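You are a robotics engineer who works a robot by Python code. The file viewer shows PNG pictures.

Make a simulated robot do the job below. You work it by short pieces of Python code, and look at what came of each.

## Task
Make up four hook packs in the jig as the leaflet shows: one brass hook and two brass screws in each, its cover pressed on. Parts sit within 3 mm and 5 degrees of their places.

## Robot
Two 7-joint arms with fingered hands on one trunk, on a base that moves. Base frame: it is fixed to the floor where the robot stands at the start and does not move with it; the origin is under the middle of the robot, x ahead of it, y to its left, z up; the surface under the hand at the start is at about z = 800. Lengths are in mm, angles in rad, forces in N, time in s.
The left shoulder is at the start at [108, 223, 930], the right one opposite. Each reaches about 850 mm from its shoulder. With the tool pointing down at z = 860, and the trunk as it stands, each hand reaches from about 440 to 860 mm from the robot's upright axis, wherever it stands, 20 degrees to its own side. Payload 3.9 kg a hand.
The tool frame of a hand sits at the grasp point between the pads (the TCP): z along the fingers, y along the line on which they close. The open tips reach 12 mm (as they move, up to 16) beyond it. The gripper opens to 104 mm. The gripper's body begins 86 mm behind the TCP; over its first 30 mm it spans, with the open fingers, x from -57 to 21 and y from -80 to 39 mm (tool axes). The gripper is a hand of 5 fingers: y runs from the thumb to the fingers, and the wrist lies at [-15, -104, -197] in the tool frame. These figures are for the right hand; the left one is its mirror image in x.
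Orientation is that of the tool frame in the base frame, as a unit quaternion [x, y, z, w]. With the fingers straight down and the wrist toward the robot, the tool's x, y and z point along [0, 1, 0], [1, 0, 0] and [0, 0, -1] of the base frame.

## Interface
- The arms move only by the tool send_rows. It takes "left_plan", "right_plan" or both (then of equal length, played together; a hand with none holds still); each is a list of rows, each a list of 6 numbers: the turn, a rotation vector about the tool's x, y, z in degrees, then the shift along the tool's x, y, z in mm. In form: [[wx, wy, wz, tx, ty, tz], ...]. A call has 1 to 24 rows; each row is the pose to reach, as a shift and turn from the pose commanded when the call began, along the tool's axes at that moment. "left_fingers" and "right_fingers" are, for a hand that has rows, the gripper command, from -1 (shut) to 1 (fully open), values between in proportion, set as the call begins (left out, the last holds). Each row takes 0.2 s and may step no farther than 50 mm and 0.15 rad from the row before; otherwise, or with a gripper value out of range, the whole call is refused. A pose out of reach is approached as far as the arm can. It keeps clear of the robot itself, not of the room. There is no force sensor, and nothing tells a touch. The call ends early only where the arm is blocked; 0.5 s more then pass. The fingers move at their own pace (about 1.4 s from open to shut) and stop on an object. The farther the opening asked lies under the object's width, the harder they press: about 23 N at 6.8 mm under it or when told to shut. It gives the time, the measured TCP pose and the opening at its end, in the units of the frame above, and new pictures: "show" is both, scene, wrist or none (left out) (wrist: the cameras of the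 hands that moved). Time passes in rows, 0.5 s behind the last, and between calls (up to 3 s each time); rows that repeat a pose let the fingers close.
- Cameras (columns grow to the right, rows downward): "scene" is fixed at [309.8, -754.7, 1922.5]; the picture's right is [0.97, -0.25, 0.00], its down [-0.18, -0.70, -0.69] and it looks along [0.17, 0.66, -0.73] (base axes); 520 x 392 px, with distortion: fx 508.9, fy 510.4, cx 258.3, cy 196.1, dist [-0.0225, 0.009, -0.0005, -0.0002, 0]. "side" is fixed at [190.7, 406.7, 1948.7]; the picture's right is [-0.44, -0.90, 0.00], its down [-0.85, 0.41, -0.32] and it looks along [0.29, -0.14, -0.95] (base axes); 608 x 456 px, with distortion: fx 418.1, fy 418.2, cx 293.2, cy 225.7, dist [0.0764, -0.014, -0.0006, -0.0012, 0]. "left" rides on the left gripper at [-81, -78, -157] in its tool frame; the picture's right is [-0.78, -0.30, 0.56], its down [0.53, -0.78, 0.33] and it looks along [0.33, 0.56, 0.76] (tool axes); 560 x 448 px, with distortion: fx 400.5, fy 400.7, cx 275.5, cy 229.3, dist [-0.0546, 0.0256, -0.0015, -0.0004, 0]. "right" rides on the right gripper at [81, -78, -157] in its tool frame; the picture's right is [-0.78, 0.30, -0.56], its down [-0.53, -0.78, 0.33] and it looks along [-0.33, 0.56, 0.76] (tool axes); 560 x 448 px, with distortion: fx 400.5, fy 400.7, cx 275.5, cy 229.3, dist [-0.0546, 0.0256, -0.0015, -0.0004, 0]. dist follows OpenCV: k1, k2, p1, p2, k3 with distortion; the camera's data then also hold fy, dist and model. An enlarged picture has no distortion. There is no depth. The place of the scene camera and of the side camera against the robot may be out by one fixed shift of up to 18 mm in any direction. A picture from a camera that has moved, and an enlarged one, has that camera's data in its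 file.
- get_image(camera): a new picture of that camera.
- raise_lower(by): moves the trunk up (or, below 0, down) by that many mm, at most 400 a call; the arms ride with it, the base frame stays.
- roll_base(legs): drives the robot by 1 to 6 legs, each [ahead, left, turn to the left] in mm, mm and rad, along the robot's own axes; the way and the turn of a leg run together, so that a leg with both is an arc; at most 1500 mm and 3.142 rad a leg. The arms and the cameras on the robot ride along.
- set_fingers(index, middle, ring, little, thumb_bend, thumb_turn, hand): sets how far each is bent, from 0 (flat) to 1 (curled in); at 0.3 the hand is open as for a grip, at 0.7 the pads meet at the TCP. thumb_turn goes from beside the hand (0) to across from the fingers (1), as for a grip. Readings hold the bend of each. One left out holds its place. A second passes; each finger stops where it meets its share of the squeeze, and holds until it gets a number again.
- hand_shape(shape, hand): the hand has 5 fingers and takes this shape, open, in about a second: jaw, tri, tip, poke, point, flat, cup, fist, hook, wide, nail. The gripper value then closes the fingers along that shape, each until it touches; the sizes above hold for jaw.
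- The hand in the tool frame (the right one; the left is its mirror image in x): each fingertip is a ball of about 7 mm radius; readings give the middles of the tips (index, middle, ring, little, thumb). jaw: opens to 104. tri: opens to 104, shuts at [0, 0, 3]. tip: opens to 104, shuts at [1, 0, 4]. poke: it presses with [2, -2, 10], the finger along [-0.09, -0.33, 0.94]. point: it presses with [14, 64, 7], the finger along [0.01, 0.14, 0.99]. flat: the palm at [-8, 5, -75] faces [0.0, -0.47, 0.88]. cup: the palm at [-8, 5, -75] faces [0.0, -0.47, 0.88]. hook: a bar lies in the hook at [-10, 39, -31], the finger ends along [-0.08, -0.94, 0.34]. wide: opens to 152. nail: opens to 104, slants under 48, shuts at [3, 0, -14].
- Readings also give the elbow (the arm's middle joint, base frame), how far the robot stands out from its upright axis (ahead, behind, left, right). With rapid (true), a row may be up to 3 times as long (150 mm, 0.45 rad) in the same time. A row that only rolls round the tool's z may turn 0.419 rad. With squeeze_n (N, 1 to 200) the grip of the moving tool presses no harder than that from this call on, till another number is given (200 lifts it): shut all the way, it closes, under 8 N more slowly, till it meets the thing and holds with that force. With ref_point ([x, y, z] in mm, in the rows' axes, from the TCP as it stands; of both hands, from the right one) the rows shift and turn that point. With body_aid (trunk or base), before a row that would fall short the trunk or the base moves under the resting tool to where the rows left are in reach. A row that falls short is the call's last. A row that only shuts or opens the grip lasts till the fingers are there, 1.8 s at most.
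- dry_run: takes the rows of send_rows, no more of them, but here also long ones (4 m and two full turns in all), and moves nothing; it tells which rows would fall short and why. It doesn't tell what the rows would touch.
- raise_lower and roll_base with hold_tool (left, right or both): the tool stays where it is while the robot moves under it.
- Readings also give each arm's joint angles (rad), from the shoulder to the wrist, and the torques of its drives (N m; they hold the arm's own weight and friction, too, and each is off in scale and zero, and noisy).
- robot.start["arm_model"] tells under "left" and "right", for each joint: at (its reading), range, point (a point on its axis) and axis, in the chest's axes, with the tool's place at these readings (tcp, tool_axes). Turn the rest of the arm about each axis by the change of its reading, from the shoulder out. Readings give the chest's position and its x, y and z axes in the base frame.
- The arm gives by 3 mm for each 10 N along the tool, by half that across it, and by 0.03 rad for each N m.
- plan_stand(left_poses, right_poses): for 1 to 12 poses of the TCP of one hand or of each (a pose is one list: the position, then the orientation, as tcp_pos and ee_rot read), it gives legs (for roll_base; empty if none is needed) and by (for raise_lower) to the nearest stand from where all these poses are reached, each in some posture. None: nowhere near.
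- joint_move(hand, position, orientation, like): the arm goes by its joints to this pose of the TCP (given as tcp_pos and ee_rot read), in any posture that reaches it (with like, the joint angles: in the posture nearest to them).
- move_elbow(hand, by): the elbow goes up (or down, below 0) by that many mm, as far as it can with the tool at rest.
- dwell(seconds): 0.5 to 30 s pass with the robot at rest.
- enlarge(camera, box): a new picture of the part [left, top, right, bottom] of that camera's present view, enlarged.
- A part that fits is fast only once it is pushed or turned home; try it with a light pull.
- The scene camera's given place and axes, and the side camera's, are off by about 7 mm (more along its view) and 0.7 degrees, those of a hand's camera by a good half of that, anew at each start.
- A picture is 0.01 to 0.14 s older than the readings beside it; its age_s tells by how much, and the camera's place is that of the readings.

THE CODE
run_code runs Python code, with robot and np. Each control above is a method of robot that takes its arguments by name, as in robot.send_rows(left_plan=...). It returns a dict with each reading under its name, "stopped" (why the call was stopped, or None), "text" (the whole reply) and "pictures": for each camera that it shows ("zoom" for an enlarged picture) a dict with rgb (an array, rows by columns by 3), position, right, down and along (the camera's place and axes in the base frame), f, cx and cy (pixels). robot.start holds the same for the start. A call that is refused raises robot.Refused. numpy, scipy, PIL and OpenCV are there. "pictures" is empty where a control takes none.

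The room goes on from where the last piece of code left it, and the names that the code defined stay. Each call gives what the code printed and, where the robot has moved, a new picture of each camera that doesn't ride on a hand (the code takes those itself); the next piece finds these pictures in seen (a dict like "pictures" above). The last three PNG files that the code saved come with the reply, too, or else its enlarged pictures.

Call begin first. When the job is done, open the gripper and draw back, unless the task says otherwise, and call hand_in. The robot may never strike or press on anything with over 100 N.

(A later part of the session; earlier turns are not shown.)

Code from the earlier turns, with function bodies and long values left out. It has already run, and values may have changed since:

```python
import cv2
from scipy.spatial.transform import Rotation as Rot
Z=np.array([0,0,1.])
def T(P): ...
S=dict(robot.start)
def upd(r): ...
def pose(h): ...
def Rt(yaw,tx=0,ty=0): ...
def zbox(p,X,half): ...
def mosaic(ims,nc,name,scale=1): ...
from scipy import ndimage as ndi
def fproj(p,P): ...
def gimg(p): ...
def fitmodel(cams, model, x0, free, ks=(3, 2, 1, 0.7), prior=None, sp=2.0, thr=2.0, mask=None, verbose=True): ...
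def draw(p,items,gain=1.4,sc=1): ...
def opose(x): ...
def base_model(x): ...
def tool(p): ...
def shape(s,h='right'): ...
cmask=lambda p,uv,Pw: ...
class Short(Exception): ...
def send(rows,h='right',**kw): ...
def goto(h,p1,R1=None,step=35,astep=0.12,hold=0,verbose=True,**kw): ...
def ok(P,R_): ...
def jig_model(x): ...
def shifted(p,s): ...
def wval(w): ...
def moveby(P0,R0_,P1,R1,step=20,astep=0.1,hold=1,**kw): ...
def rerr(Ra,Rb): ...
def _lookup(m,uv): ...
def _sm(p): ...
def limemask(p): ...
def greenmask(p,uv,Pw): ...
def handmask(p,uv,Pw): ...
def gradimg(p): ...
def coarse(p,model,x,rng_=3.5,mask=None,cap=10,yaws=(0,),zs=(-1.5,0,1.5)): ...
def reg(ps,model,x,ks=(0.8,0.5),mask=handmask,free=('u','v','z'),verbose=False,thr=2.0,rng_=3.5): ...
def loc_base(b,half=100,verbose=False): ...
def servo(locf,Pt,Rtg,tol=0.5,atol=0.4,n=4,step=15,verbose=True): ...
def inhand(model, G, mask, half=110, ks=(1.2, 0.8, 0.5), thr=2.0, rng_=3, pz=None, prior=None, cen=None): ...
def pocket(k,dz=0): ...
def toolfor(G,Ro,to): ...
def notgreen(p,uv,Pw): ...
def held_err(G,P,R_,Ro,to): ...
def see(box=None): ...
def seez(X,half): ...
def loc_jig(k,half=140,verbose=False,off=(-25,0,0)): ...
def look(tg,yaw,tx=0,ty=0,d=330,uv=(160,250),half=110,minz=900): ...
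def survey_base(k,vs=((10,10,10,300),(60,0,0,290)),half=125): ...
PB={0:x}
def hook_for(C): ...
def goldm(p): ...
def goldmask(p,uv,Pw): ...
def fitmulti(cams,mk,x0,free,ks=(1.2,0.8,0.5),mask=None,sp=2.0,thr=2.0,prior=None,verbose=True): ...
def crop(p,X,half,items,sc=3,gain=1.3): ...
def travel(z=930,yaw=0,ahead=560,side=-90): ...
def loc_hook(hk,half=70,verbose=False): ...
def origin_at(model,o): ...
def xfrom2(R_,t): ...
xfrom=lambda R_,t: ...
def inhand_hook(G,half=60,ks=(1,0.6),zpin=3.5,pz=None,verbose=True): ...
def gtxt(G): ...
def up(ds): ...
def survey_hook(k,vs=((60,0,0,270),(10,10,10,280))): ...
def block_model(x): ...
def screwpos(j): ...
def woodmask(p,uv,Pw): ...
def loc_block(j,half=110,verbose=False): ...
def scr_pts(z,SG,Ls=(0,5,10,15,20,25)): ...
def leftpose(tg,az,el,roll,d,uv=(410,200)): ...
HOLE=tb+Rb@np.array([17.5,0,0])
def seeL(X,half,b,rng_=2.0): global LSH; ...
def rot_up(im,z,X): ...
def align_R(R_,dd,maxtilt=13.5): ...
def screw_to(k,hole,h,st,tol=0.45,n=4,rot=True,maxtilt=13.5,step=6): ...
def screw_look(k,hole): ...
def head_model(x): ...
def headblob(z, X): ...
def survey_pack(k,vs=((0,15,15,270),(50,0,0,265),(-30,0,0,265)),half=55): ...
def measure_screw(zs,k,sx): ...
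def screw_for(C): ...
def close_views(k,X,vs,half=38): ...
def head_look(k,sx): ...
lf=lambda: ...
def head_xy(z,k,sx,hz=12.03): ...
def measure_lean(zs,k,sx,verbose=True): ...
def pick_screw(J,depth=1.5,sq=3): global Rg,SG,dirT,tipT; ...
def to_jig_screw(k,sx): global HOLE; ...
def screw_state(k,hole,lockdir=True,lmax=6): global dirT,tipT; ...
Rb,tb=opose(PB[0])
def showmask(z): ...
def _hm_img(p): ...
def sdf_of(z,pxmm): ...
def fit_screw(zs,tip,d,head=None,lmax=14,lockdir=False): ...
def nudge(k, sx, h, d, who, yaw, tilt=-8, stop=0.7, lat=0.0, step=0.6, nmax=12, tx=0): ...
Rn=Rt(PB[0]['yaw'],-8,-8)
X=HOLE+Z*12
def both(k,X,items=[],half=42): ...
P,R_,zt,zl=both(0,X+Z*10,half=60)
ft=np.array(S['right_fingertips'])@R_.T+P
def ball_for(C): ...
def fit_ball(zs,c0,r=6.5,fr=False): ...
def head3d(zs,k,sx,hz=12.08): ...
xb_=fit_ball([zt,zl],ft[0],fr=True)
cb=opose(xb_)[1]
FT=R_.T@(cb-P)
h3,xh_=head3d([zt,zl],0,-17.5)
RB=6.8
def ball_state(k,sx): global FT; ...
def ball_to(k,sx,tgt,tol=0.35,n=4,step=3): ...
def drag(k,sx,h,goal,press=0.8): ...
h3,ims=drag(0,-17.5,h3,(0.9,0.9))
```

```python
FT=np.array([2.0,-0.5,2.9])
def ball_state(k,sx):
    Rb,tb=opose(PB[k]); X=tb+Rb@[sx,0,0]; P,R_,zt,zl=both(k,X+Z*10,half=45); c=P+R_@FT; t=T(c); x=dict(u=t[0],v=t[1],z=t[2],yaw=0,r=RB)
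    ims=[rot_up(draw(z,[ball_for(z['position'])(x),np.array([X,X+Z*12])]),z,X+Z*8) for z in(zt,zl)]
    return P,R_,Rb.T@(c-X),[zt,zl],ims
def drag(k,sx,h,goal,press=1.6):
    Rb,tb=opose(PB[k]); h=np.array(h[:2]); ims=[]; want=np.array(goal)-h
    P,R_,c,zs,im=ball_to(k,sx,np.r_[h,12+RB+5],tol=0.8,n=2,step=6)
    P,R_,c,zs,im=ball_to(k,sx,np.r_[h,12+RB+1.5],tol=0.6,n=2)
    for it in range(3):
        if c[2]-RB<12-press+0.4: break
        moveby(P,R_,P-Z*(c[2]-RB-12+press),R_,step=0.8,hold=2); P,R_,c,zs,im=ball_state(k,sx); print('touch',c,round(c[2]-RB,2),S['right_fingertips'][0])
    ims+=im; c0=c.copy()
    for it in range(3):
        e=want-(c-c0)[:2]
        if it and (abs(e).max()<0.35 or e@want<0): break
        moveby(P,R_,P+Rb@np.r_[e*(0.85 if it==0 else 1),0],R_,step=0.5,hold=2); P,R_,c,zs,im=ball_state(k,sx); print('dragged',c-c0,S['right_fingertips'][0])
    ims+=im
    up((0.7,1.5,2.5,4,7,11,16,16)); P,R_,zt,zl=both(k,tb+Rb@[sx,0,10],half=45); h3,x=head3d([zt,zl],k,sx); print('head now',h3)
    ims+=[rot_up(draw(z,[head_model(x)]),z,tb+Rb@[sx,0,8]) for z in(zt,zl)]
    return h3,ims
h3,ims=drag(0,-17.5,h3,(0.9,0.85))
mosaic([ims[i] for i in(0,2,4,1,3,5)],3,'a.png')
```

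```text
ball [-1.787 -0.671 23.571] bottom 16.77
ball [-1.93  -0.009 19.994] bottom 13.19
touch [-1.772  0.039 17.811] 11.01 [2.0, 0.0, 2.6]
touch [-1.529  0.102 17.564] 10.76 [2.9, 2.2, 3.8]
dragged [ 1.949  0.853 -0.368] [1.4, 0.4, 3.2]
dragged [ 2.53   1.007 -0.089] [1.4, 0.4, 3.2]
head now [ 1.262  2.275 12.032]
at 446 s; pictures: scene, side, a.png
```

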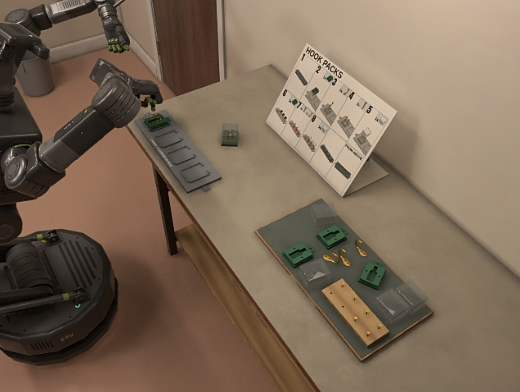

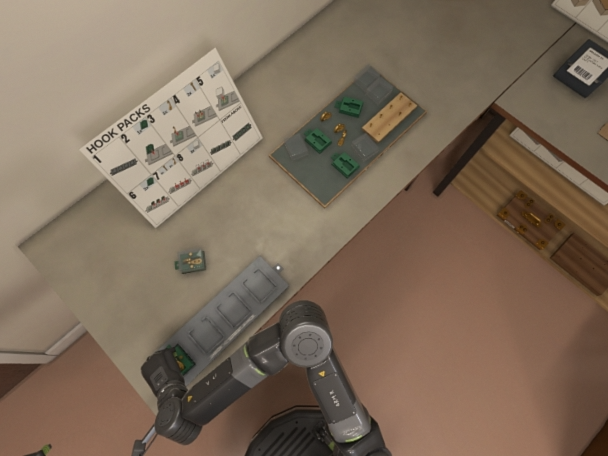

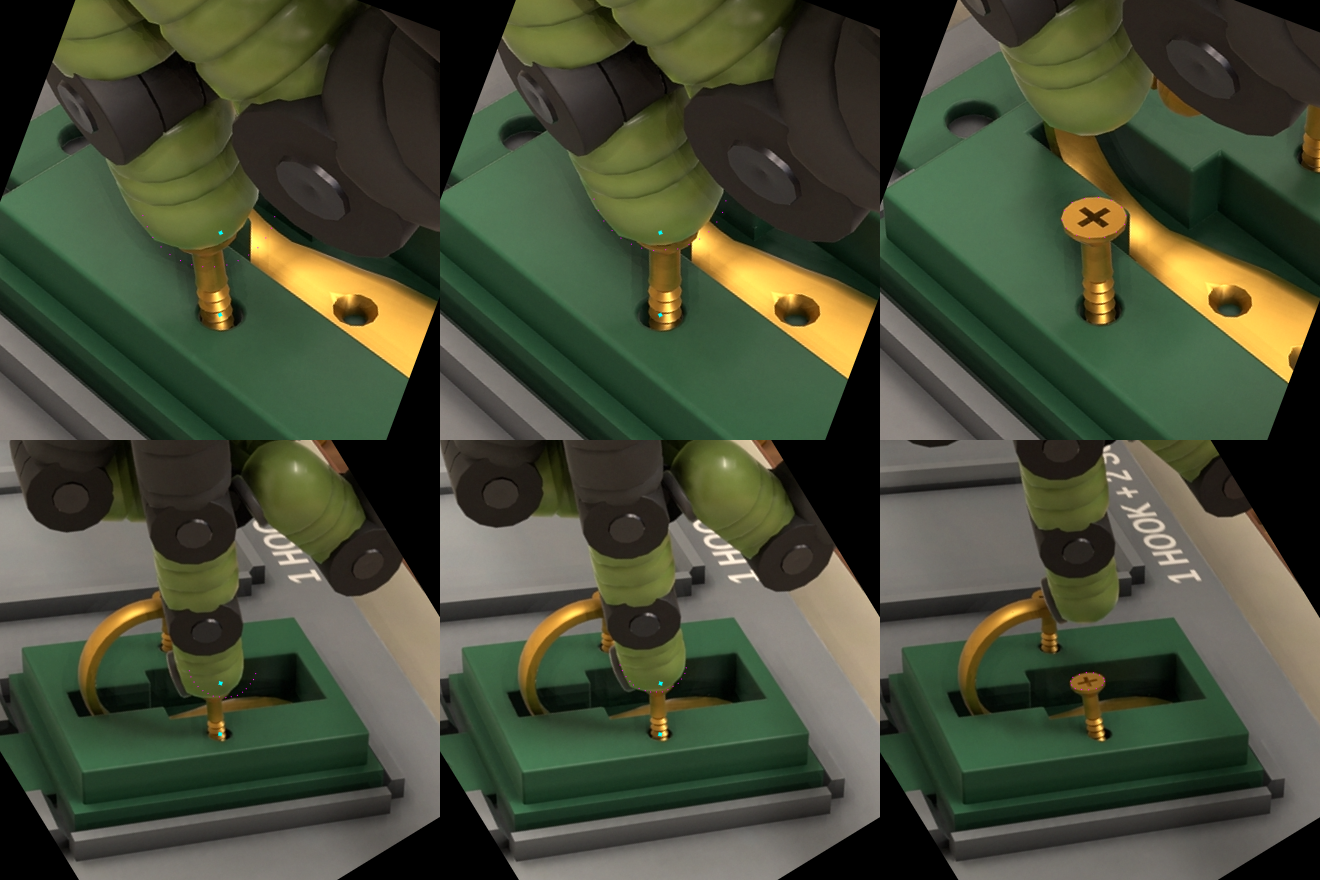

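```python
up((8,16,28,40,40))
LVL=[(-20,-10,-15,300),(30,-15,-10,300),(85,-15,0,300)]
zs=close_views(0,tb+Z*6,LVL,half=52); x=measure_lean(zs,0,-17.5); x2=measure_lean(zs,0,17.5)
mosaic([draw(z,[screw_for(z['position'])(x),screw_for(z['position'])(x2),base_model(dict(PB[0],toponly=1))]) for z in zs],3,'a.png')
print(fitmodel(zs,base_model,PB[0],['u','v','z','yaw','rx','ry'],ks=(0.8,0.5),mask=greenmask),PB[0])
```

```text
screw 0 -17.5 head [ 1.294  2.352 12.007] lean [3.065 7.261] = 7.9 deg rim [0.652 0.832] tip [ 0.01  -0.689] views 3 [0.142 0.048]
screw 0 17.5 head [ 0.025 -0.053 12.2  ] lean [-0.168  0.135] = 0.2 deg rim [ 0.06  -0.082] tip [ 0.095 -0.11 ] views 3 [0.103 0.072]
fit n 1015 inl 921 med 0.074 {'u': 513.38, 'v': 531.98, 'z': 826.17, 'yaw': 0.3, 'rx': -0.01, 'ry': -0.17}
{'u': 513.378943820242, 'v': 531.9767503511127, 'z': 826.165389247929, 'yaw': 0.30280026837311325, 'rx': -0.01261271985072717, 'ry': -0.17343459198793484} {'u': 513.3736893274921, 'v': 531.9918765968337, 'z': 826.1644734680395, 'yaw': 1.0917707591636603, 'rx': 0, 'ry': 0}
at 454 s; pictures: scene, side, a.png
```

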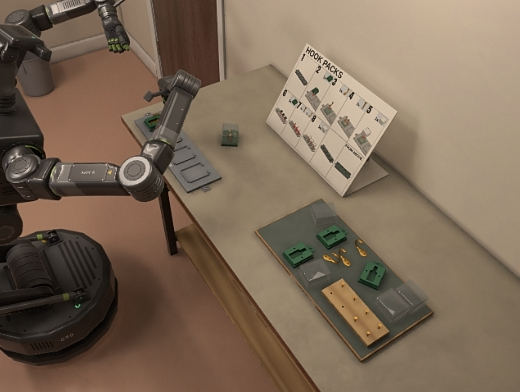

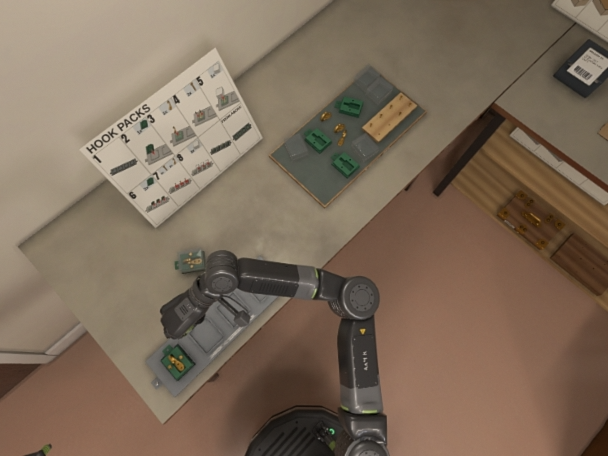

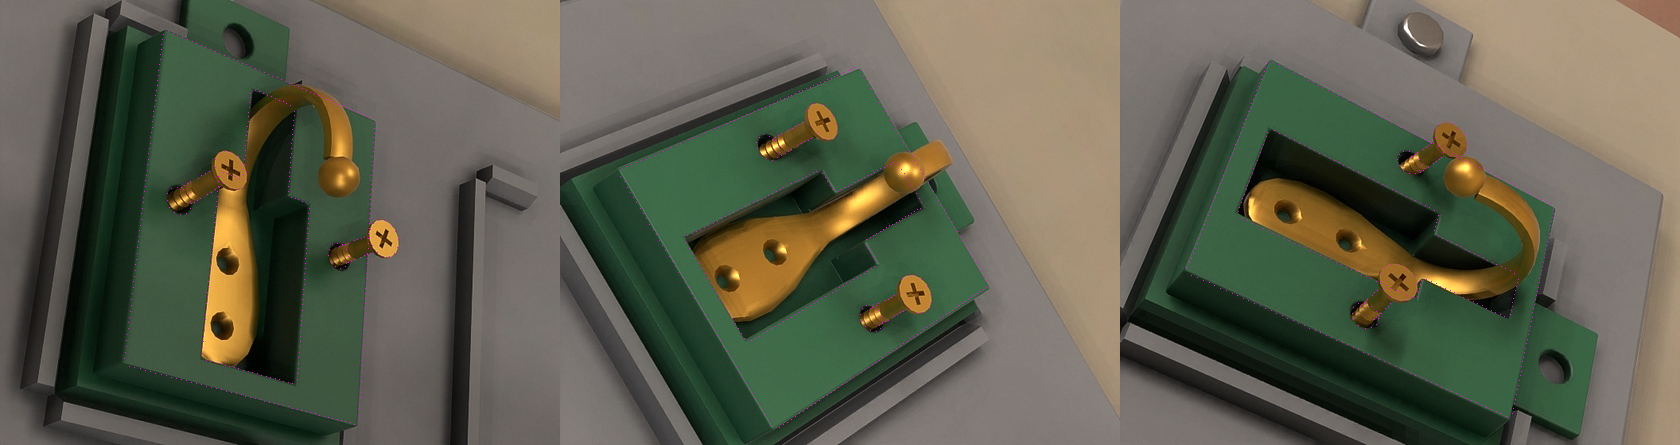

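```python
PB[0]=dict(PB[0],yaw=0.3); Rb,tb=opose(PB[0])
def sstate(k,sx,ball=True):
    Rb,tb=opose(PB[k]); X=tb+Rb@[sx,0,0]; P,R_,zt,zl=both(k,X+Z*8,half=42); h3,x=head3d([zt,zl],k,sx)
    h=h3[:2]; x=xfrom(Rb@Rot.from_rotvec([-h[1]/24,h[0]/24,0]).as_matrix(),X+Rb@h3); x.update(r=1.57,r2=1.64,hr=3.48)
    x=fitmulti([zt,zl],screw_for,x,['u','v','z','rx','ry'],ks=(0.6,0.4),mask=goldmask,sp=0.25,verbose=False); Ro,to=opose(x); n=np.degrees((Rb.T@Ro[:,2])[:2])
    c=Rb.T@(P+R_@FT-X); print('head',h3,'lean',n,'ball',c)
    return P,R_,h,n,c,[rot_up(draw(z,[screw_for(z['position'])(x)]),z,X+Z*6) for z in(zt,zl)]
def push(k,sx,h,d,stop,lat=0.0,step=0.5,nmax=14,Rn=None):
    Rb,tb=opose(PB[k]); X=tb+Rb@[sx,0,0]; d=np.array(d,float)/np.linalg.norm(d); D=Rb@np.r_[d,0]; nn=np.array([-d[1],d[0]])
    if Rn is None: Rn=Rt(PB[k]['yaw'],-8,-8)
    C=np.r_[np.array(h[:2])-d*(3.5+RB+1.8)+nn*lat,11.7]
    P,R_=pose('right')
    if np.linalg.norm((P+R_@FT-X)[:2])>25 or np.linalg.norm(rerr(R_,Rn))>3:
        goto('right',X+Rb@C+Z*45-Rn@FT,Rn,hold=1,verbose=False)
    ball_to(k,sx,C+Z*12,tol=0.8,n=2,step=8); ball_to(k,sx,C,tol=0.4,n=3,step=4)
    P,R_,h,n,c,im=sstate(k,sx); ims=[im]; i=0
    while i<nmax and h@d<stop:
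        e=(C[:2]-c[:2])@nn; corr_=Rb@np.r_[nn*np.clip(e*0.5,-0.3,0.3),np.clip((C[2]-c[2])*0.4,-0.3,0.3)]
        moveby(P,R_,P+D*step+corr_,R_,step=0.3,hold=2); P,R_,h,n,c,im=sstate(k,sx); ims.append(im); i+=1
    moveby(P,R_,P-D*3,R_,step=0.8,hold=2); up((2,5,9,14,14)); P,R_,h,n,c,im=sstate(k,sx); ims.append(im)
    return h,n,ims
h,n,ims=push(0,-17.5,(1.29,2.1),(0,-1),0.2,lat=0.4)
ims=ims[-4:]; mosaic([i[0] for i in ims]+[i[1] for i in ims],4,'a.png')
```

```text
ball [ 2.038 14.106 23.487] bottom 16.69
ball [ 1.497 14.52  11.335] bottom 4.53
head [ 1.283  1.968 11.985] lean [2.848 7.18 ] ball [ 1.511 14.53  11.322]
head [ 1.276  1.983 12.013] lean [2.881 7.125] ball [ 1.691 13.485 11.387]
head [ 1.294  1.993 11.985] lean [2.747 7.156] ball [ 1.927 12.445 12.367]
head [ 1.134  1.987 12.039] lean [2.265 7.043] ball [ 1.413 12.166 11.122]
head [ 1.112  1.999 12.05 ] lean [1.752 6.715] ball [ 1.328 12.061 11.219]
head [ 1.281  1.923 11.952] lean [1.74  6.357] ball [ 1.637 11.158 11.913]
head [ 1.29   1.924 11.957] lean [2.391 6.711] ball [ 1.674 11.156 11.871]
head [ 1.863  1.886 11.87 ] lean [3.068 4.711] ball [ 1.815 10.503 11.9  ]
head [ 1.942  1.157 11.957] lean [3.585 2.976] ball [ 2.17   9.612 11.691]
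head [ 1.615  0.689 12.087] lean [3.022 2.059] ball [ 1.584  9.206 11.508]
head [ 1.835  1.093 11.942] lean [3.005 2.474] ball [ 1.648  9.278 11.47 ]
head [ 1.939  0.191 12.009] lean [3.4   0.087] ball [ 1.892  8.316 12.37 ]
head [ 1.728 -0.738 12.094] lean [ 3.325 -1.857] ball [ 1.276  7.831 11.09 ]
head [ 1.523 -1.039 12.522] lean [ 5.965 -0.304] ball [ 1.257 10.612 25.882]
at 479 s; pictures: scene, side, a.png
```

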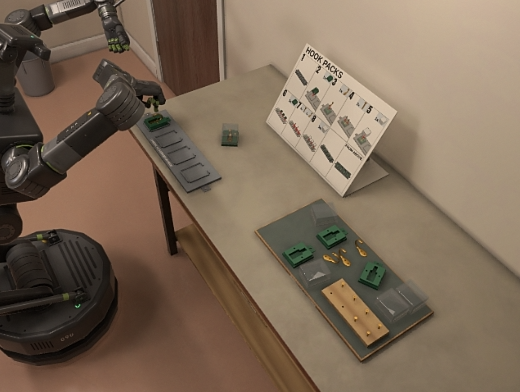

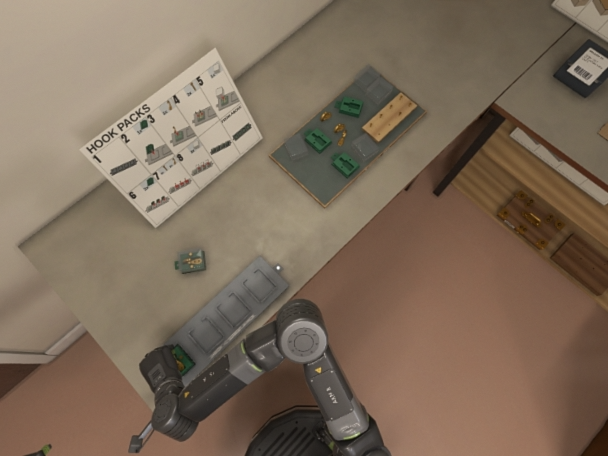

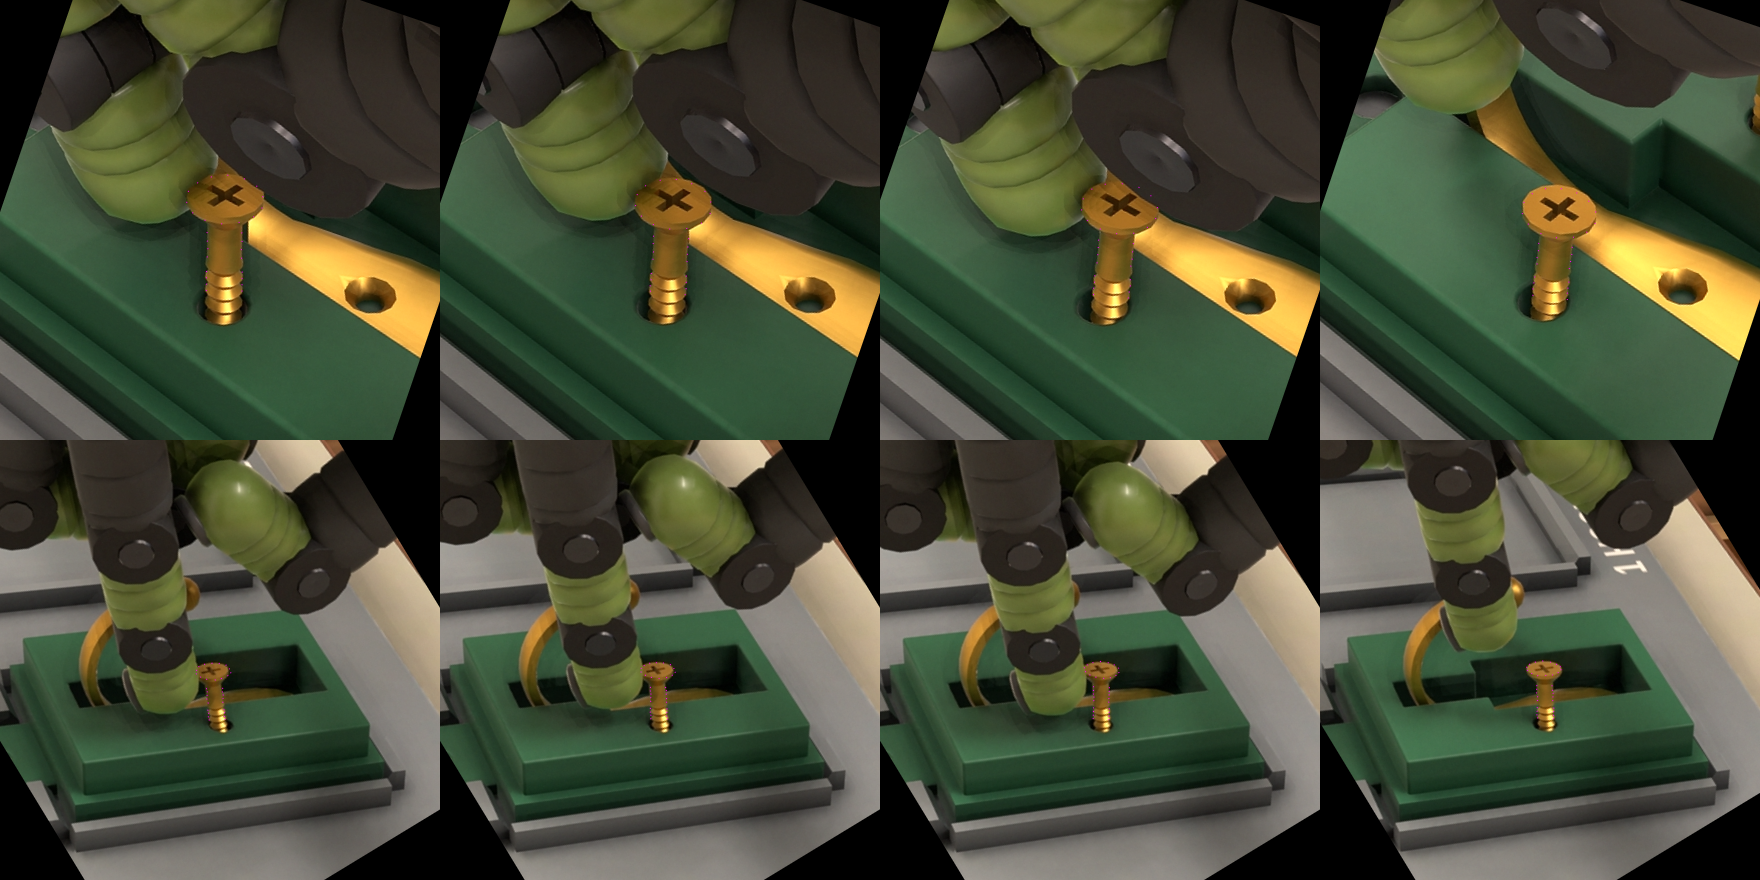

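```python
def shank_model_for(k,sx):
    Rb,tb=opose(PB[k]); X=tb+Rb@[sx,0,0]
    def mk(C):
        def m(x):
            n=np.array([(x['hx']-x['qx'])/12,(x['hy']-x['qy'])/12,1]);n/=np.linalg.norm(n); Ro=Rb@Rot.from_rotvec([-n[1],n[0],0]).as_matrix(); t=X+Rb@[x['hx'],x['hy'],12.1]
            segs,_,R_,t=screw_for(C)(dict(xfrom(Ro,t),r=1.57,r2=1.64)); return segs[14:],[],R_,t
        return m
    return mk
def shank_state(k,sx,guess):
    Rb,tb=opose(PB[k]); X=tb+Rb@[sx,0,0]; P,R_,zt,zl=both(k,X+Z*8,half=42); mk=shank_model_for(k,sx); zs=[zt,zl]
    # coarse: grid over head and rim offsets, scoring gold inside and contrast across the two sides
    best=None; o=np.arange(-2.4,2.41,0.3); qo=np.arange(-0.6,0.61,0.3); G_=np.stack(np.meshgrid(o,o,qo,qo),-1).reshape(-1,4); G_=G_[(abs(2*G_[:,2:]-G_[:,:2])<0.95).all(1)]
    ls=np.linspace(0.5,7.5,12); sc_=0
    for z in zs:
        v=X-z['position']; n=np.cross(v,Z);n/=np.linalg.norm(n); g=gimg(z); gm=goldm(z).astype(np.float32)
        Cc=np.concatenate([G_[:,None,2:]+(G_[:,None,:2]-G_[:,None,2:])*ls[None,:,None]/12,np.broadcast_to(ls[None,:,None],(len(G_),len(ls),1))],2)@Rb.T+X
        def sm(im,r):
            uv=fproj(z,(Cc+n*r).reshape(-1,3)).reshape(len(G_),-1,2).astype(np.float32); return cv2.remap(im,uv[...,0],uv[...,1],cv2.INTER_LINEAR)
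        for sg in(1,-1): sc_=sc_+np.minimum(np.linalg.norm(sm(g,sg*1.3)-sm(g,sg*1.95),axis=2),50).mean(1)/50+sm(gm,sg*1.1).mean(1)*0.5
    g0=G_[(sc_-0.03*np.linalg.norm(G_[:,:2]-guess,axis=1)).argmax()]
    x=fitmulti(zs,mk,dict(hx=g0[0],hy=g0[1],qx=g0[2],qy=g0[3]),['hx','hy','qx','qy'],ks=(0.4,0.3),sp=0.25,verbose=False,prior=dict(hx=.5,hy=.5,qx=.3,qy=.3))
    h=np.array([x['hx'],x['hy']]);qq=np.array([x['qx'],x['qy']]); n=np.degrees((h-qq)/12); c=Rb.T@(P+R_@FT-X)
    print('head',h,'rim',qq,'lean',n,'ball',c,'bottom %.2f'%(c[2]-RB))
    return P,R_,h,n,c,[rot_up(draw(z,[mk(z['position'])(x)]),z,X+Z*6) for z in zs]
FT=np.array([2.0,-1.2,3.2])
P,R_,h,n,c,im=shank_state(0,-17.5,np.array([1.6,-0.8])); ims=[im]
ball_to(0,-17.5,np.r_[h+[-0.3,-0.5],12+RB+4],tol=0.7,n=2,step=5); P,R_,c,_,_=ball_to(0,-17.5,np.r_[h+[-0.3,-0.5],12+RB+1],tol=0.5,n=2)
for it in range(4):
    if c[2]-RB<11.2: break
    moveby(P,R_,P-Z*min(1.2,c[2]-RB-10.9),R_,step=0.5,hold=2); P,R_,h,n,c,im=shank_state(0,-17.5,h)
ims.append(im)
for it in range(8):
    if h[0]<-0.45: break
    moveby(P,R_,P-Rb[:,0]*0.6,R_,step=0.3,hold=2); P,R_,h,n,c,im=shank_state(0,-17.5,h)
    if it==3 and h[0]>1.2: break
ims.append(im)
mosaic([i[0] for i in ims]+[i[1] for i in ims],3,'a.png')
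```

```text
head [ 2.112 -0.435] rim [ 0.779 -0.453] lean [6.365 0.088] ball [ 1.308  9.96  25.494] bottom 18.69
ball [ 1.718 -1.197 22.512] bottom 15.71
ball [ 1.935 -1.607 19.642] bottom 12.84
head [ 2.196 -0.477] rim [ 0.749 -0.475] lean [ 6.908 -0.011] ball [ 1.882 -1.087 18.591] bottom 11.79
head [ 2.268 -0.49 ] rim [ 0.802 -0.473] lean [ 7.002 -0.085] ball [ 2.514 -1.247 17.586] bottom 10.79
head [ 2.295 -0.352] rim [ 0.801 -0.41 ] lean [7.135 0.276] ball [ 2.602 -1.242 17.555] bottom 10.76
head [ 0.995 -0.692] rim [ 0.268 -0.574] lean [ 3.468 -0.563] ball [ 1.205 -1.021 17.484] bottom 10.68
head [ 1.008 -0.706] rim [ 0.26  -0.567] lean [ 3.572 -0.661] ball [ 1.192 -1.068 17.521] bottom 10.72
head [-0.484 -0.702] rim [-0.363 -0.577] lean [-0.579 -0.594] ball [-0.299 -0.981 17.565] bottom 10.77
at 487 s; pictures: scene, side, a.png
```

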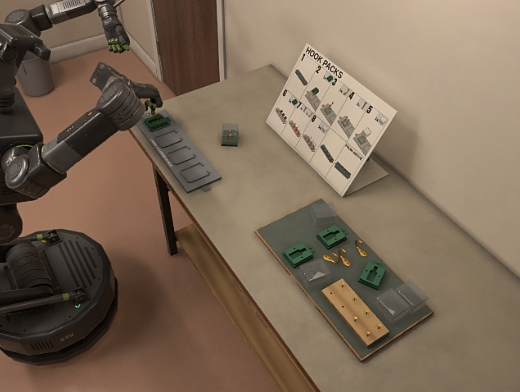

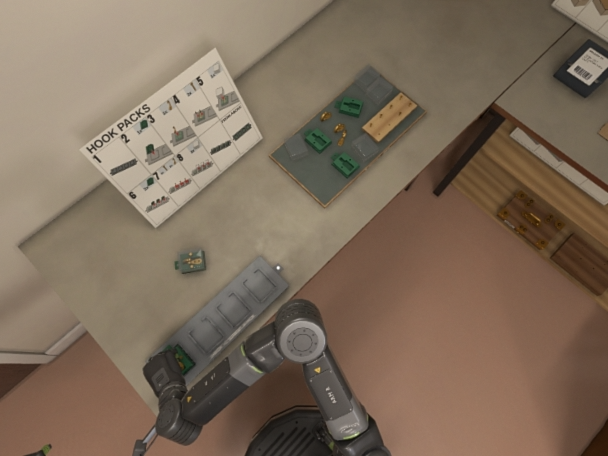

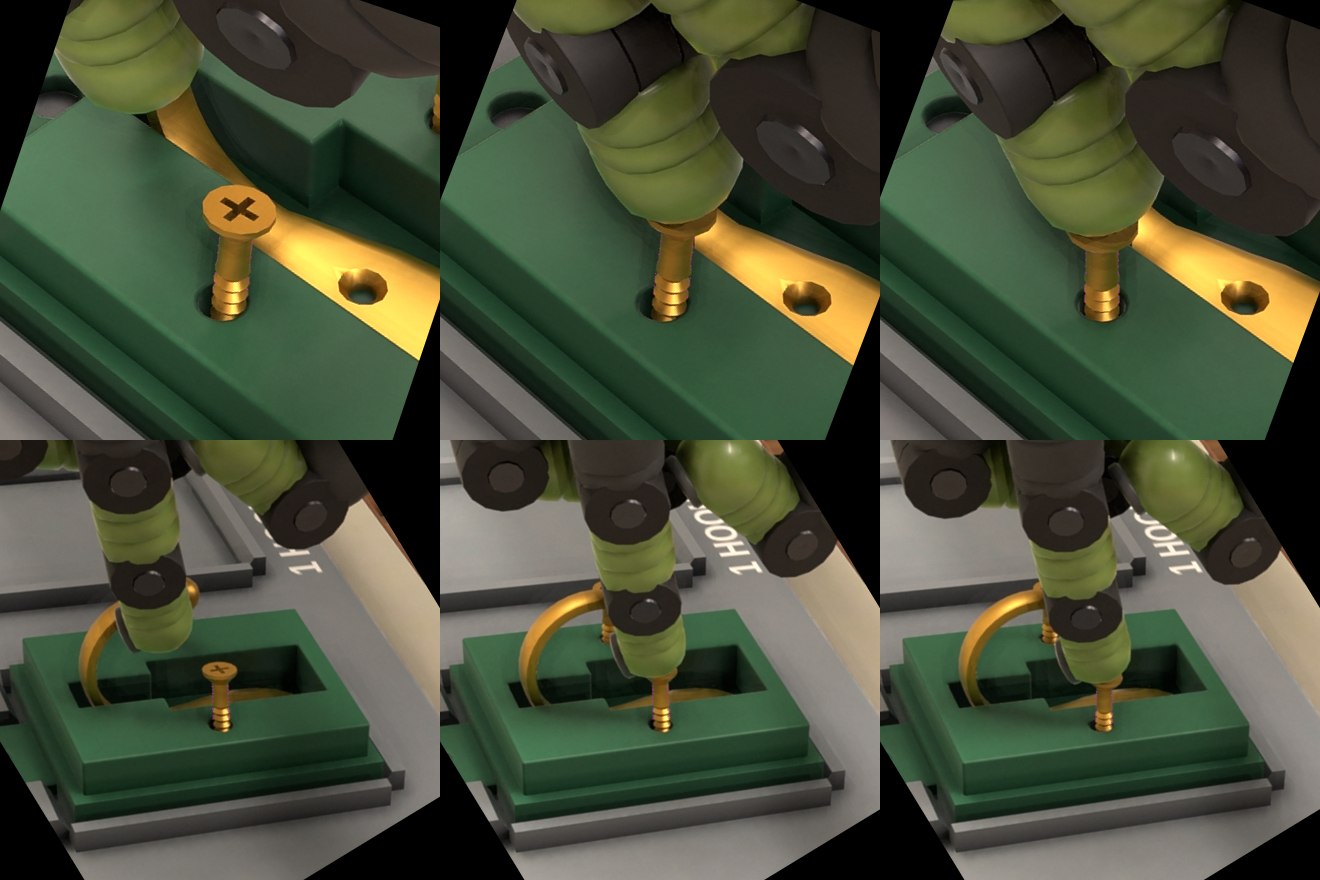

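```python
up((1,2,3.5,6,10,15,15)); P,R_,h,n,c,im=shank_state(0,-17.5,h)
upd(robot.dwell(seconds=3)); P,R_,h,n,c,im=shank_state(0,-17.5,h)
mosaic(im,2,'a.png')
```

```text
head [-0.608 -1.46 ] rim [-0.361 -0.572] lean [-1.176 -4.24 ] ball [-0.558 -0.606 32.117] bottom 25.32
head [-0.607 -1.446] rim [-0.376 -0.578] lean [-1.101 -4.147] ball [-0.599 -0.507 32.021] bottom 25.22
at 492 s; pictures: scene, side, a.png
```

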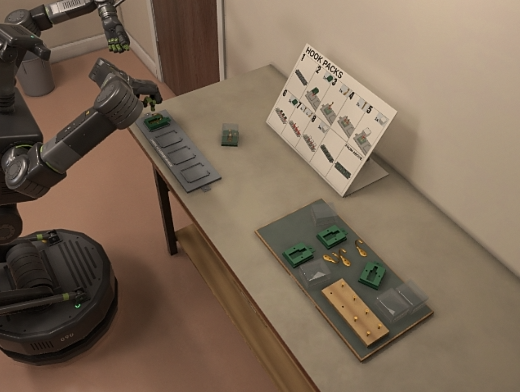

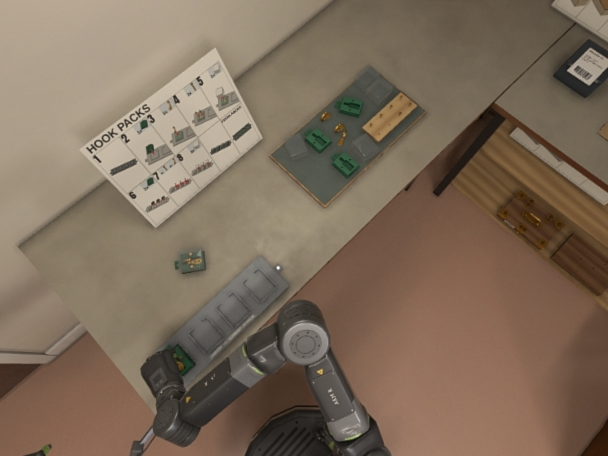

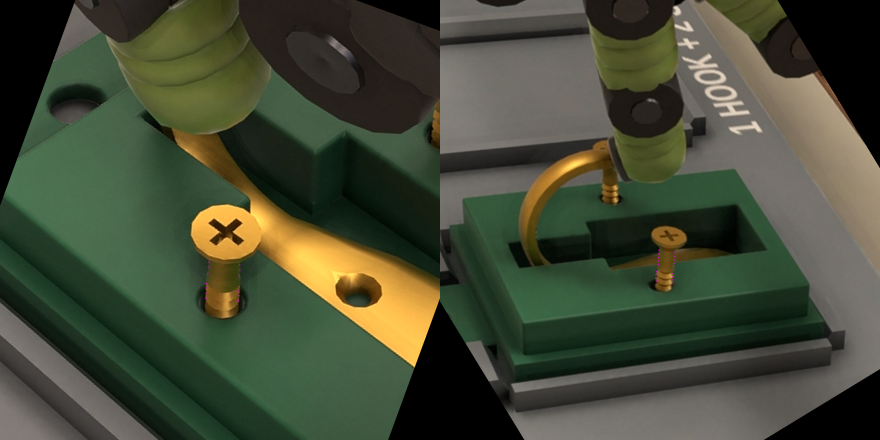

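```python
def straighten(k,sx,good=2.6,tries=3,bias=(0,1.0),Rn=None,depth=11.0):
    Rb,tb=opose(PB[k]); X=tb+Rb@[sx,0,0]; ims=[]
    if Rn is None: Rn=Rt(PB[k]['yaw'],-8,-8 if sx<0 else 0)
    P,R_=pose('right')
    if S['right_shape']!='poke':
        if P[2]<X[2]+55: up((4,10,20,30,45))
        shape('poke'); send([[0]*6]*2)
    P,R_=pose('right')
    if np.linalg.norm((P+R_@FT-X)[:2])>6 or np.linalg.norm(rerr(R_,Rn))>3 or P[2]>X[2]+45:
        if P[2]<X[2]+42: up((4,10,20))
        goto('right',X+Z*50-Rn@FT,Rn,hold=1,verbose=False); goto('right',X+Z*34-Rn@FT,Rn,hold=1,verbose=False)
    P,R_,h,n,c,im=shank_state(k,sx,np.zeros(2)); ims.append(im)
    for tr in range(tries):
        if np.linalg.norm(n)<=good: break
        aim=h+np.array([0,-0.4]); ball_to(k,sx,np.r_[aim,12+RB+4],tol=0.8,n=2,step=5); P,R_,c,_,_=ball_to(k,sx,np.r_[aim,12+RB+1],tol=0.6,n=2)
        for it in range(5):
            if c[2]-RB<depth+0.25: break
            moveby(P,R_,P-Z*min(1.2,c[2]-RB-depth+0.1),R_,step=0.5,hold=2); P,R_,h,n,c,im=shank_state(k,sx,h)
        tot=0
        for it in range(9):
            e=np.array(bias)-n
            if abs(e).max()<1.0 or tot>6: break
            d=np.radians(e)*24*0.6; d=d*min(1,1.2/np.linalg.norm(d)); tot+=np.linalg.norm(d); dz=np.clip(depth-(c[2]-RB),-0.5,0.5); dz=dz*0.6 if abs(dz)>0.3 else 0
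            moveby(P,R_,P+Rb@np.r_[d,dz],R_,step=0.3,hold=2); P,R_,h,n,c,im=shank_state(k,sx,h)
        ims.append(im)
        up((1,2,3.5,6,10,15,15)); send([[0]*6]*3); print('-- lifted'); P,R_,h,n,c,im=shank_state(k,sx,h); ims.append(im)
    return n,ims
n,ims=straighten(0,-17.5)
ims=ims[-3:]; mosaic([i[0] for i in ims]+[i[1] for i in ims],len(ims),'a.png')
```

```text
head [-0.606 -1.454] rim [-0.379 -0.575] lean [-1.087 -4.197] ball [-0.594 -0.502 32.018] bottom 25.22
ball [-0.687 -1.899 22.37 ] bottom 15.57
ball [-0.607 -2.348 19.342] bottom 12.54
head [-0.681 -1.198] rim [-0.336 -0.444] lean [-1.65 -3.6 ] ball [-0.716 -1.547 18.412] bottom 11.61
head [-0.567 -1.166] rim [-0.277 -0.442] lean [-1.384 -3.456] ball [-0.551 -2.074 18.318] bottom 11.52
head [-0.554 -1.535] rim [-0.285 -0.603] lean [-1.284 -4.448] ball [-0.693 -1.656 17.306] bottom 10.51
head [-0.023  2.152] rim [0.004 0.606] lean [-0.129  7.379] ball [-0.727 -1.343 17.37 ] bottom 10.57
head [-0.942 -2.016] rim [-0.051 -0.527] lean [-4.254 -7.107] ball [ 0.03  -2.044 18.149] bottom 11.35
head [-1.013 -1.123] rim [-0.071 -0.151] lean [-4.496 -4.643] ball [-0.009 -1.197 18.118] bottom 11.32
head [0.56  0.259] rim [ 0.474 -0.139] lean [0.409 1.903] ball [ 1.146 -0.128 17.947] bottom 11.15
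-- lifted
head [0.918 1.766] rim [0.707 0.665] lean [1.009 5.256] ball [ 0.409 -0.767 32.556] bottom 25.76
ball [ 0.874  1.605 22.673] bottom 15.87
ball [ 1.185  1.401 19.868] bottom 13.07
head [0.955 1.763] rim [0.697 0.644] lean [1.231 5.344] ball [ 1.871  1.389 18.206] bottom 11.41
head [0.93  1.793] rim [0.651 0.531] lean [1.332 6.028] ball [ 1.284  0.989 18.149] bottom 11.35
head [0.952 1.848] rim [0.645 0.538] lean [1.466 6.253] ball [ 1.287  1.045 18.132] bottom 11.33
head [0.584 0.938] rim [0.372 0.071] lean [1.011 4.141] ball [ 1.239  1.456 17.235] bottom 10.44
head [0.787 0.643] rim [ 0.516 -0.001] lean [1.293 3.071] ball [ 0.756  0.47  17.39 ] bottom 10.59
head [-0.319 -1.873] rim [-0.155 -0.466] lean [-0.782 -6.721] ball [ 0.013 -0.054 17.6  ] bottom 10.80
head [0.734 2.148] rim [0.411 0.653] lean [1.544 7.138] ball [ 0.624  1.19  17.427] bottom 10.63
head [0.516 1.713] rim [0.278 0.456] lean [1.136 6.002] ball [ 0.285 -0.111 17.589] bottom 10.79
head [-0.024  0.985] rim [-0.083  0.237] lean [0.279 3.57 ] ball [-0.27  -1.155 17.809] bottom 11.01
head [0.137 0.074] rim [ 0.034 -0.269] lean [0.491 1.637] ball [-0.089 -2.164 17.754] bottom 10.95
-- lifted
head [0.414 1.872] rim [0.165 0.645] lean [1.191 5.858] ball [-0.29  -1.605 32.597] bottom 25.80
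ball [-0.157  1.166 22.917] bottom 16.12
ball [ 0.429  1.543 19.206] bottom 12.41
head [0.556 2.114] rim [0.243 0.624] lean [1.497 7.109] ball [-0.204  1.42  18.564] bottom 11.76
head [0.466 2.175] rim [0.183 0.635] lean [1.351 7.351] ball [-0.349  1.886 17.739] bottom 10.94
head [0.055 1.024] rim [-0.008  0.123] lean [0.302 4.303] ball [-0.666  0.589 17.618] bottom 10.82
head [0.166 0.044] rim [ 0.062 -0.297] lean [0.5   1.629] ball [-0.589 -0.437 17.73 ] bottom 10.93
-- lifted
head [0.624 1.89 ] rim [0.322 0.663] lean [1.438 5.86 ] ball [-0.941 -0.707 32.688] bottom 25.89
at 538 s; pictures: scene, side, a.png
```

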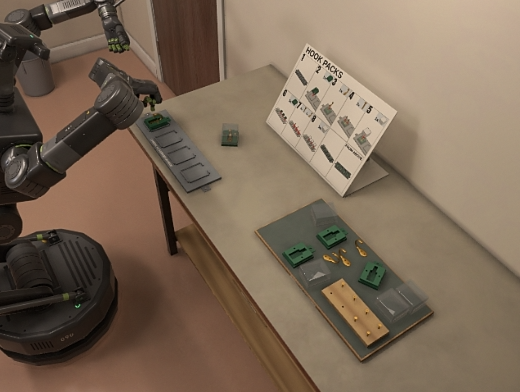

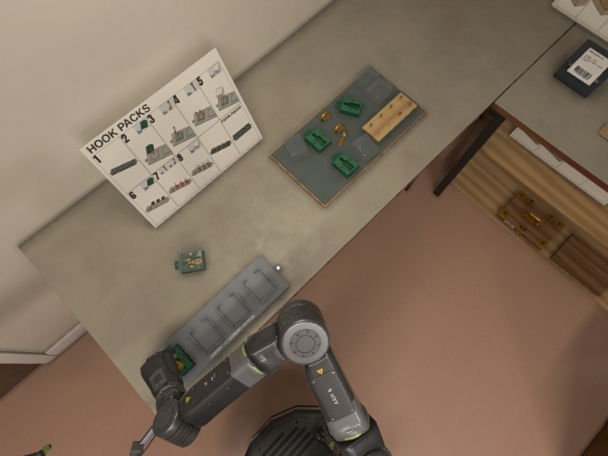

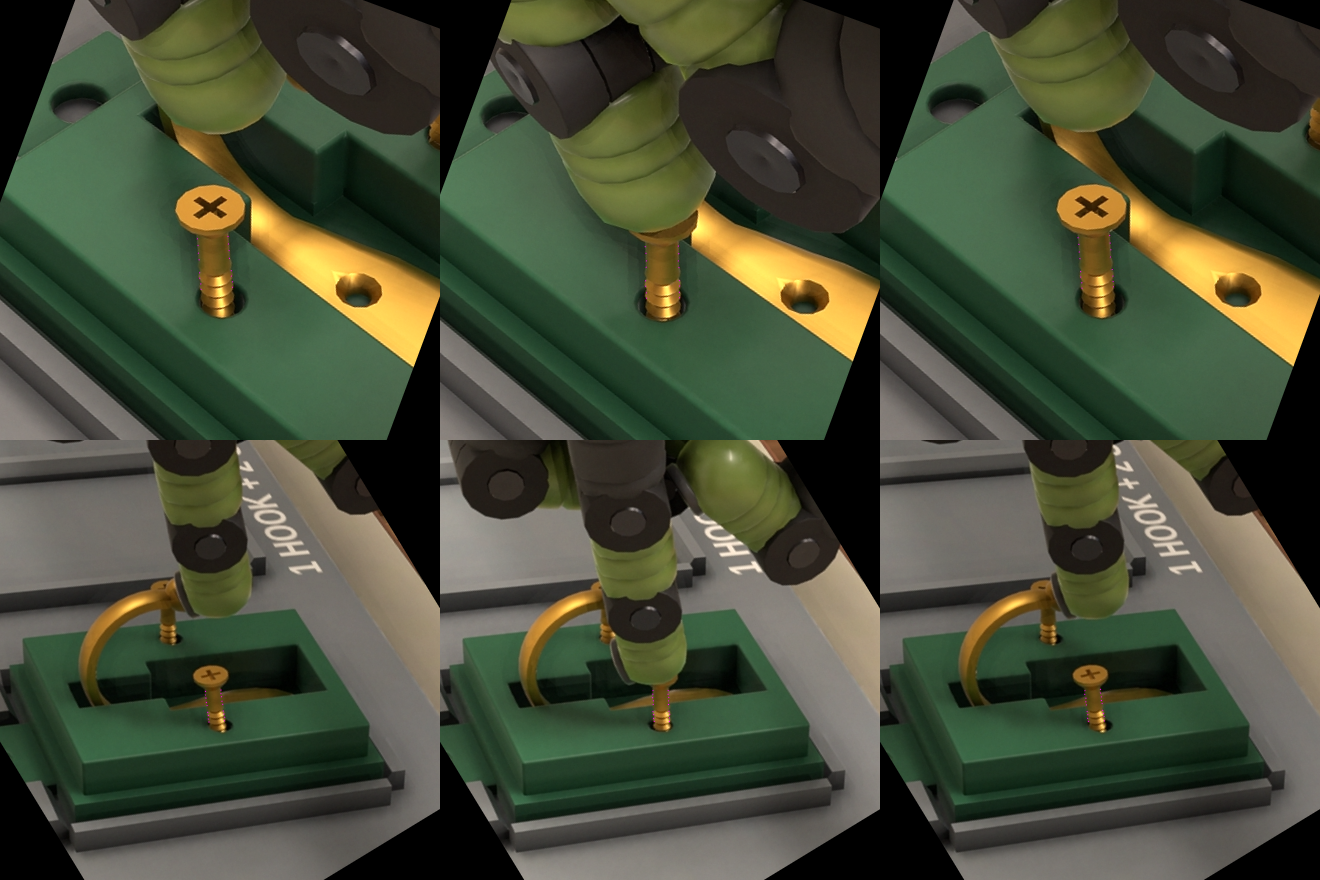

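```python
def straighten(k,sx,good=3.6,tries=3,Rn=None,depth=11.1):
    Rb,tb=opose(PB[k]); X=tb+Rb@[sx,0,0]; ims=[]
    if Rn is None: Rn=Rt(PB[k]['yaw'],-8,-8 if sx<0 else 0)
    P,R_=pose('right')
    if S['right_shape']!='poke':
        if P[2]<X[2]+55: up((4,10,20,30,45))
        shape('poke')
    send([[0]*6]*2,squeeze_n=200)
    P,R_=pose('right')
    if np.linalg.norm((P+R_@FT-X)[:2])>6 or np.linalg.norm(rerr(R_,Rn))>3 or P[2]>X[2]+45:
        if P[2]<X[2]+42: up((4,10,20))
        goto('right',X+Z*50-Rn@FT,Rn,hold=1,verbose=False); goto('right',X+Z*34-Rn@FT,Rn,hold=1,verbose=False)
    P,R_,h,n,c,im=shank_state(k,sx,np.zeros(2)); ims.append(im)
    for tr in range(tries):
        if np.linalg.norm(n)<=good: break
        aim=h+np.array([0,-0.3]); ball_to(k,sx,np.r_[aim,12+RB+4],tol=0.8,n=2,step=5); P,R_,c,_,_=ball_to(k,sx,np.r_[aim,12+RB+1],tol=0.6,n=2)
        for it in range(5):
            if c[2]-RB<depth+0.25: break
            moveby(P,R_,P-Z*min(1.2,c[2]-RB-depth+0.1),R_,step=0.5,hold=2); P,R_,h,n,c,im=shank_state(k,sx,h)
        tot=0; tip=h-np.radians(n)*24; side=np.where(abs(tip)>0.2,np.sign(tip),0)
        for it in range(10):
            tip=h-np.radians(n)*24
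            side=np.where((tip*side<-0.25)|((side==0)&(abs(tip)>0.3)),np.sign(tip),side)
            goal=np.where(side!=0,side*0.95,tip); e=goal-h
            if (abs(e)<np.where(side!=0,0.33,0.6)).all() or tot>7: break
            d=e*0.65; d=d*min(1,1.2/np.linalg.norm(d)); tot+=np.linalg.norm(d); dz=np.clip(depth-(c[2]-RB),-0.5,0.5); dz=dz*0.6 if abs(dz)>0.3 else 0
            moveby(P,R_,P+Rb@np.r_[d,dz],R_,step=0.3,hold=2); P,R_,h,n,c,im=shank_state(k,sx,h)
        ims.append(im)
        up((1,2,3.5,6,10,15,15)); send([[0]*6]*3); print('-- lifted'); P,R_,h,n,c,im=shank_state(k,sx,h); ims.append(im)
    return n,ims
n,ims=straighten(0,-17.5)
ims=ims[-3:]; mosaic([i[0] for i in ims]+[i[1] for i in ims],len(ims),'a.png')
```

```text
head [0.636 1.903] rim [0.331 0.661] lean [1.459 5.927] ball [-0.963 -0.737 32.642] bottom 25.84
ball [ 0.555  1.914 22.875] bottom 16.07
ball [ 0.706  1.535 20.074] bottom 13.27
head [0.677 1.887] rim [0.362 0.645] lean [1.503 5.932] ball [-0.019  1.537 18.711] bottom 11.91
head [1.17  1.851] rim [0.621 0.595] lean [2.62  5.996] ball [ 0.871  1.406 17.77 ] bottom 10.97
head [0.708 0.649] rim [ 0.36  -0.014] lean [1.663 3.163] ball [ 0.363  0.049 17.572] bottom 10.77
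head [0.213 0.238] rim [ 0.082 -0.228] lean [0.627 2.227] ball [-0.09  -0.299 17.556] bottom 10.76
head [ 0.361 -0.643] rim [ 0.18  -0.607] lean [ 0.868 -0.167] ball [ 0.027 -1.32  17.667] bottom 10.87
-- lifted
head [-0.056 -0.559] rim [-0.039 -0.577] lean [-0.085  0.086] ball [-0.096 -1.283 32.613] bottom 25.81
at 549 s; pictures: scene, side, a.png
```

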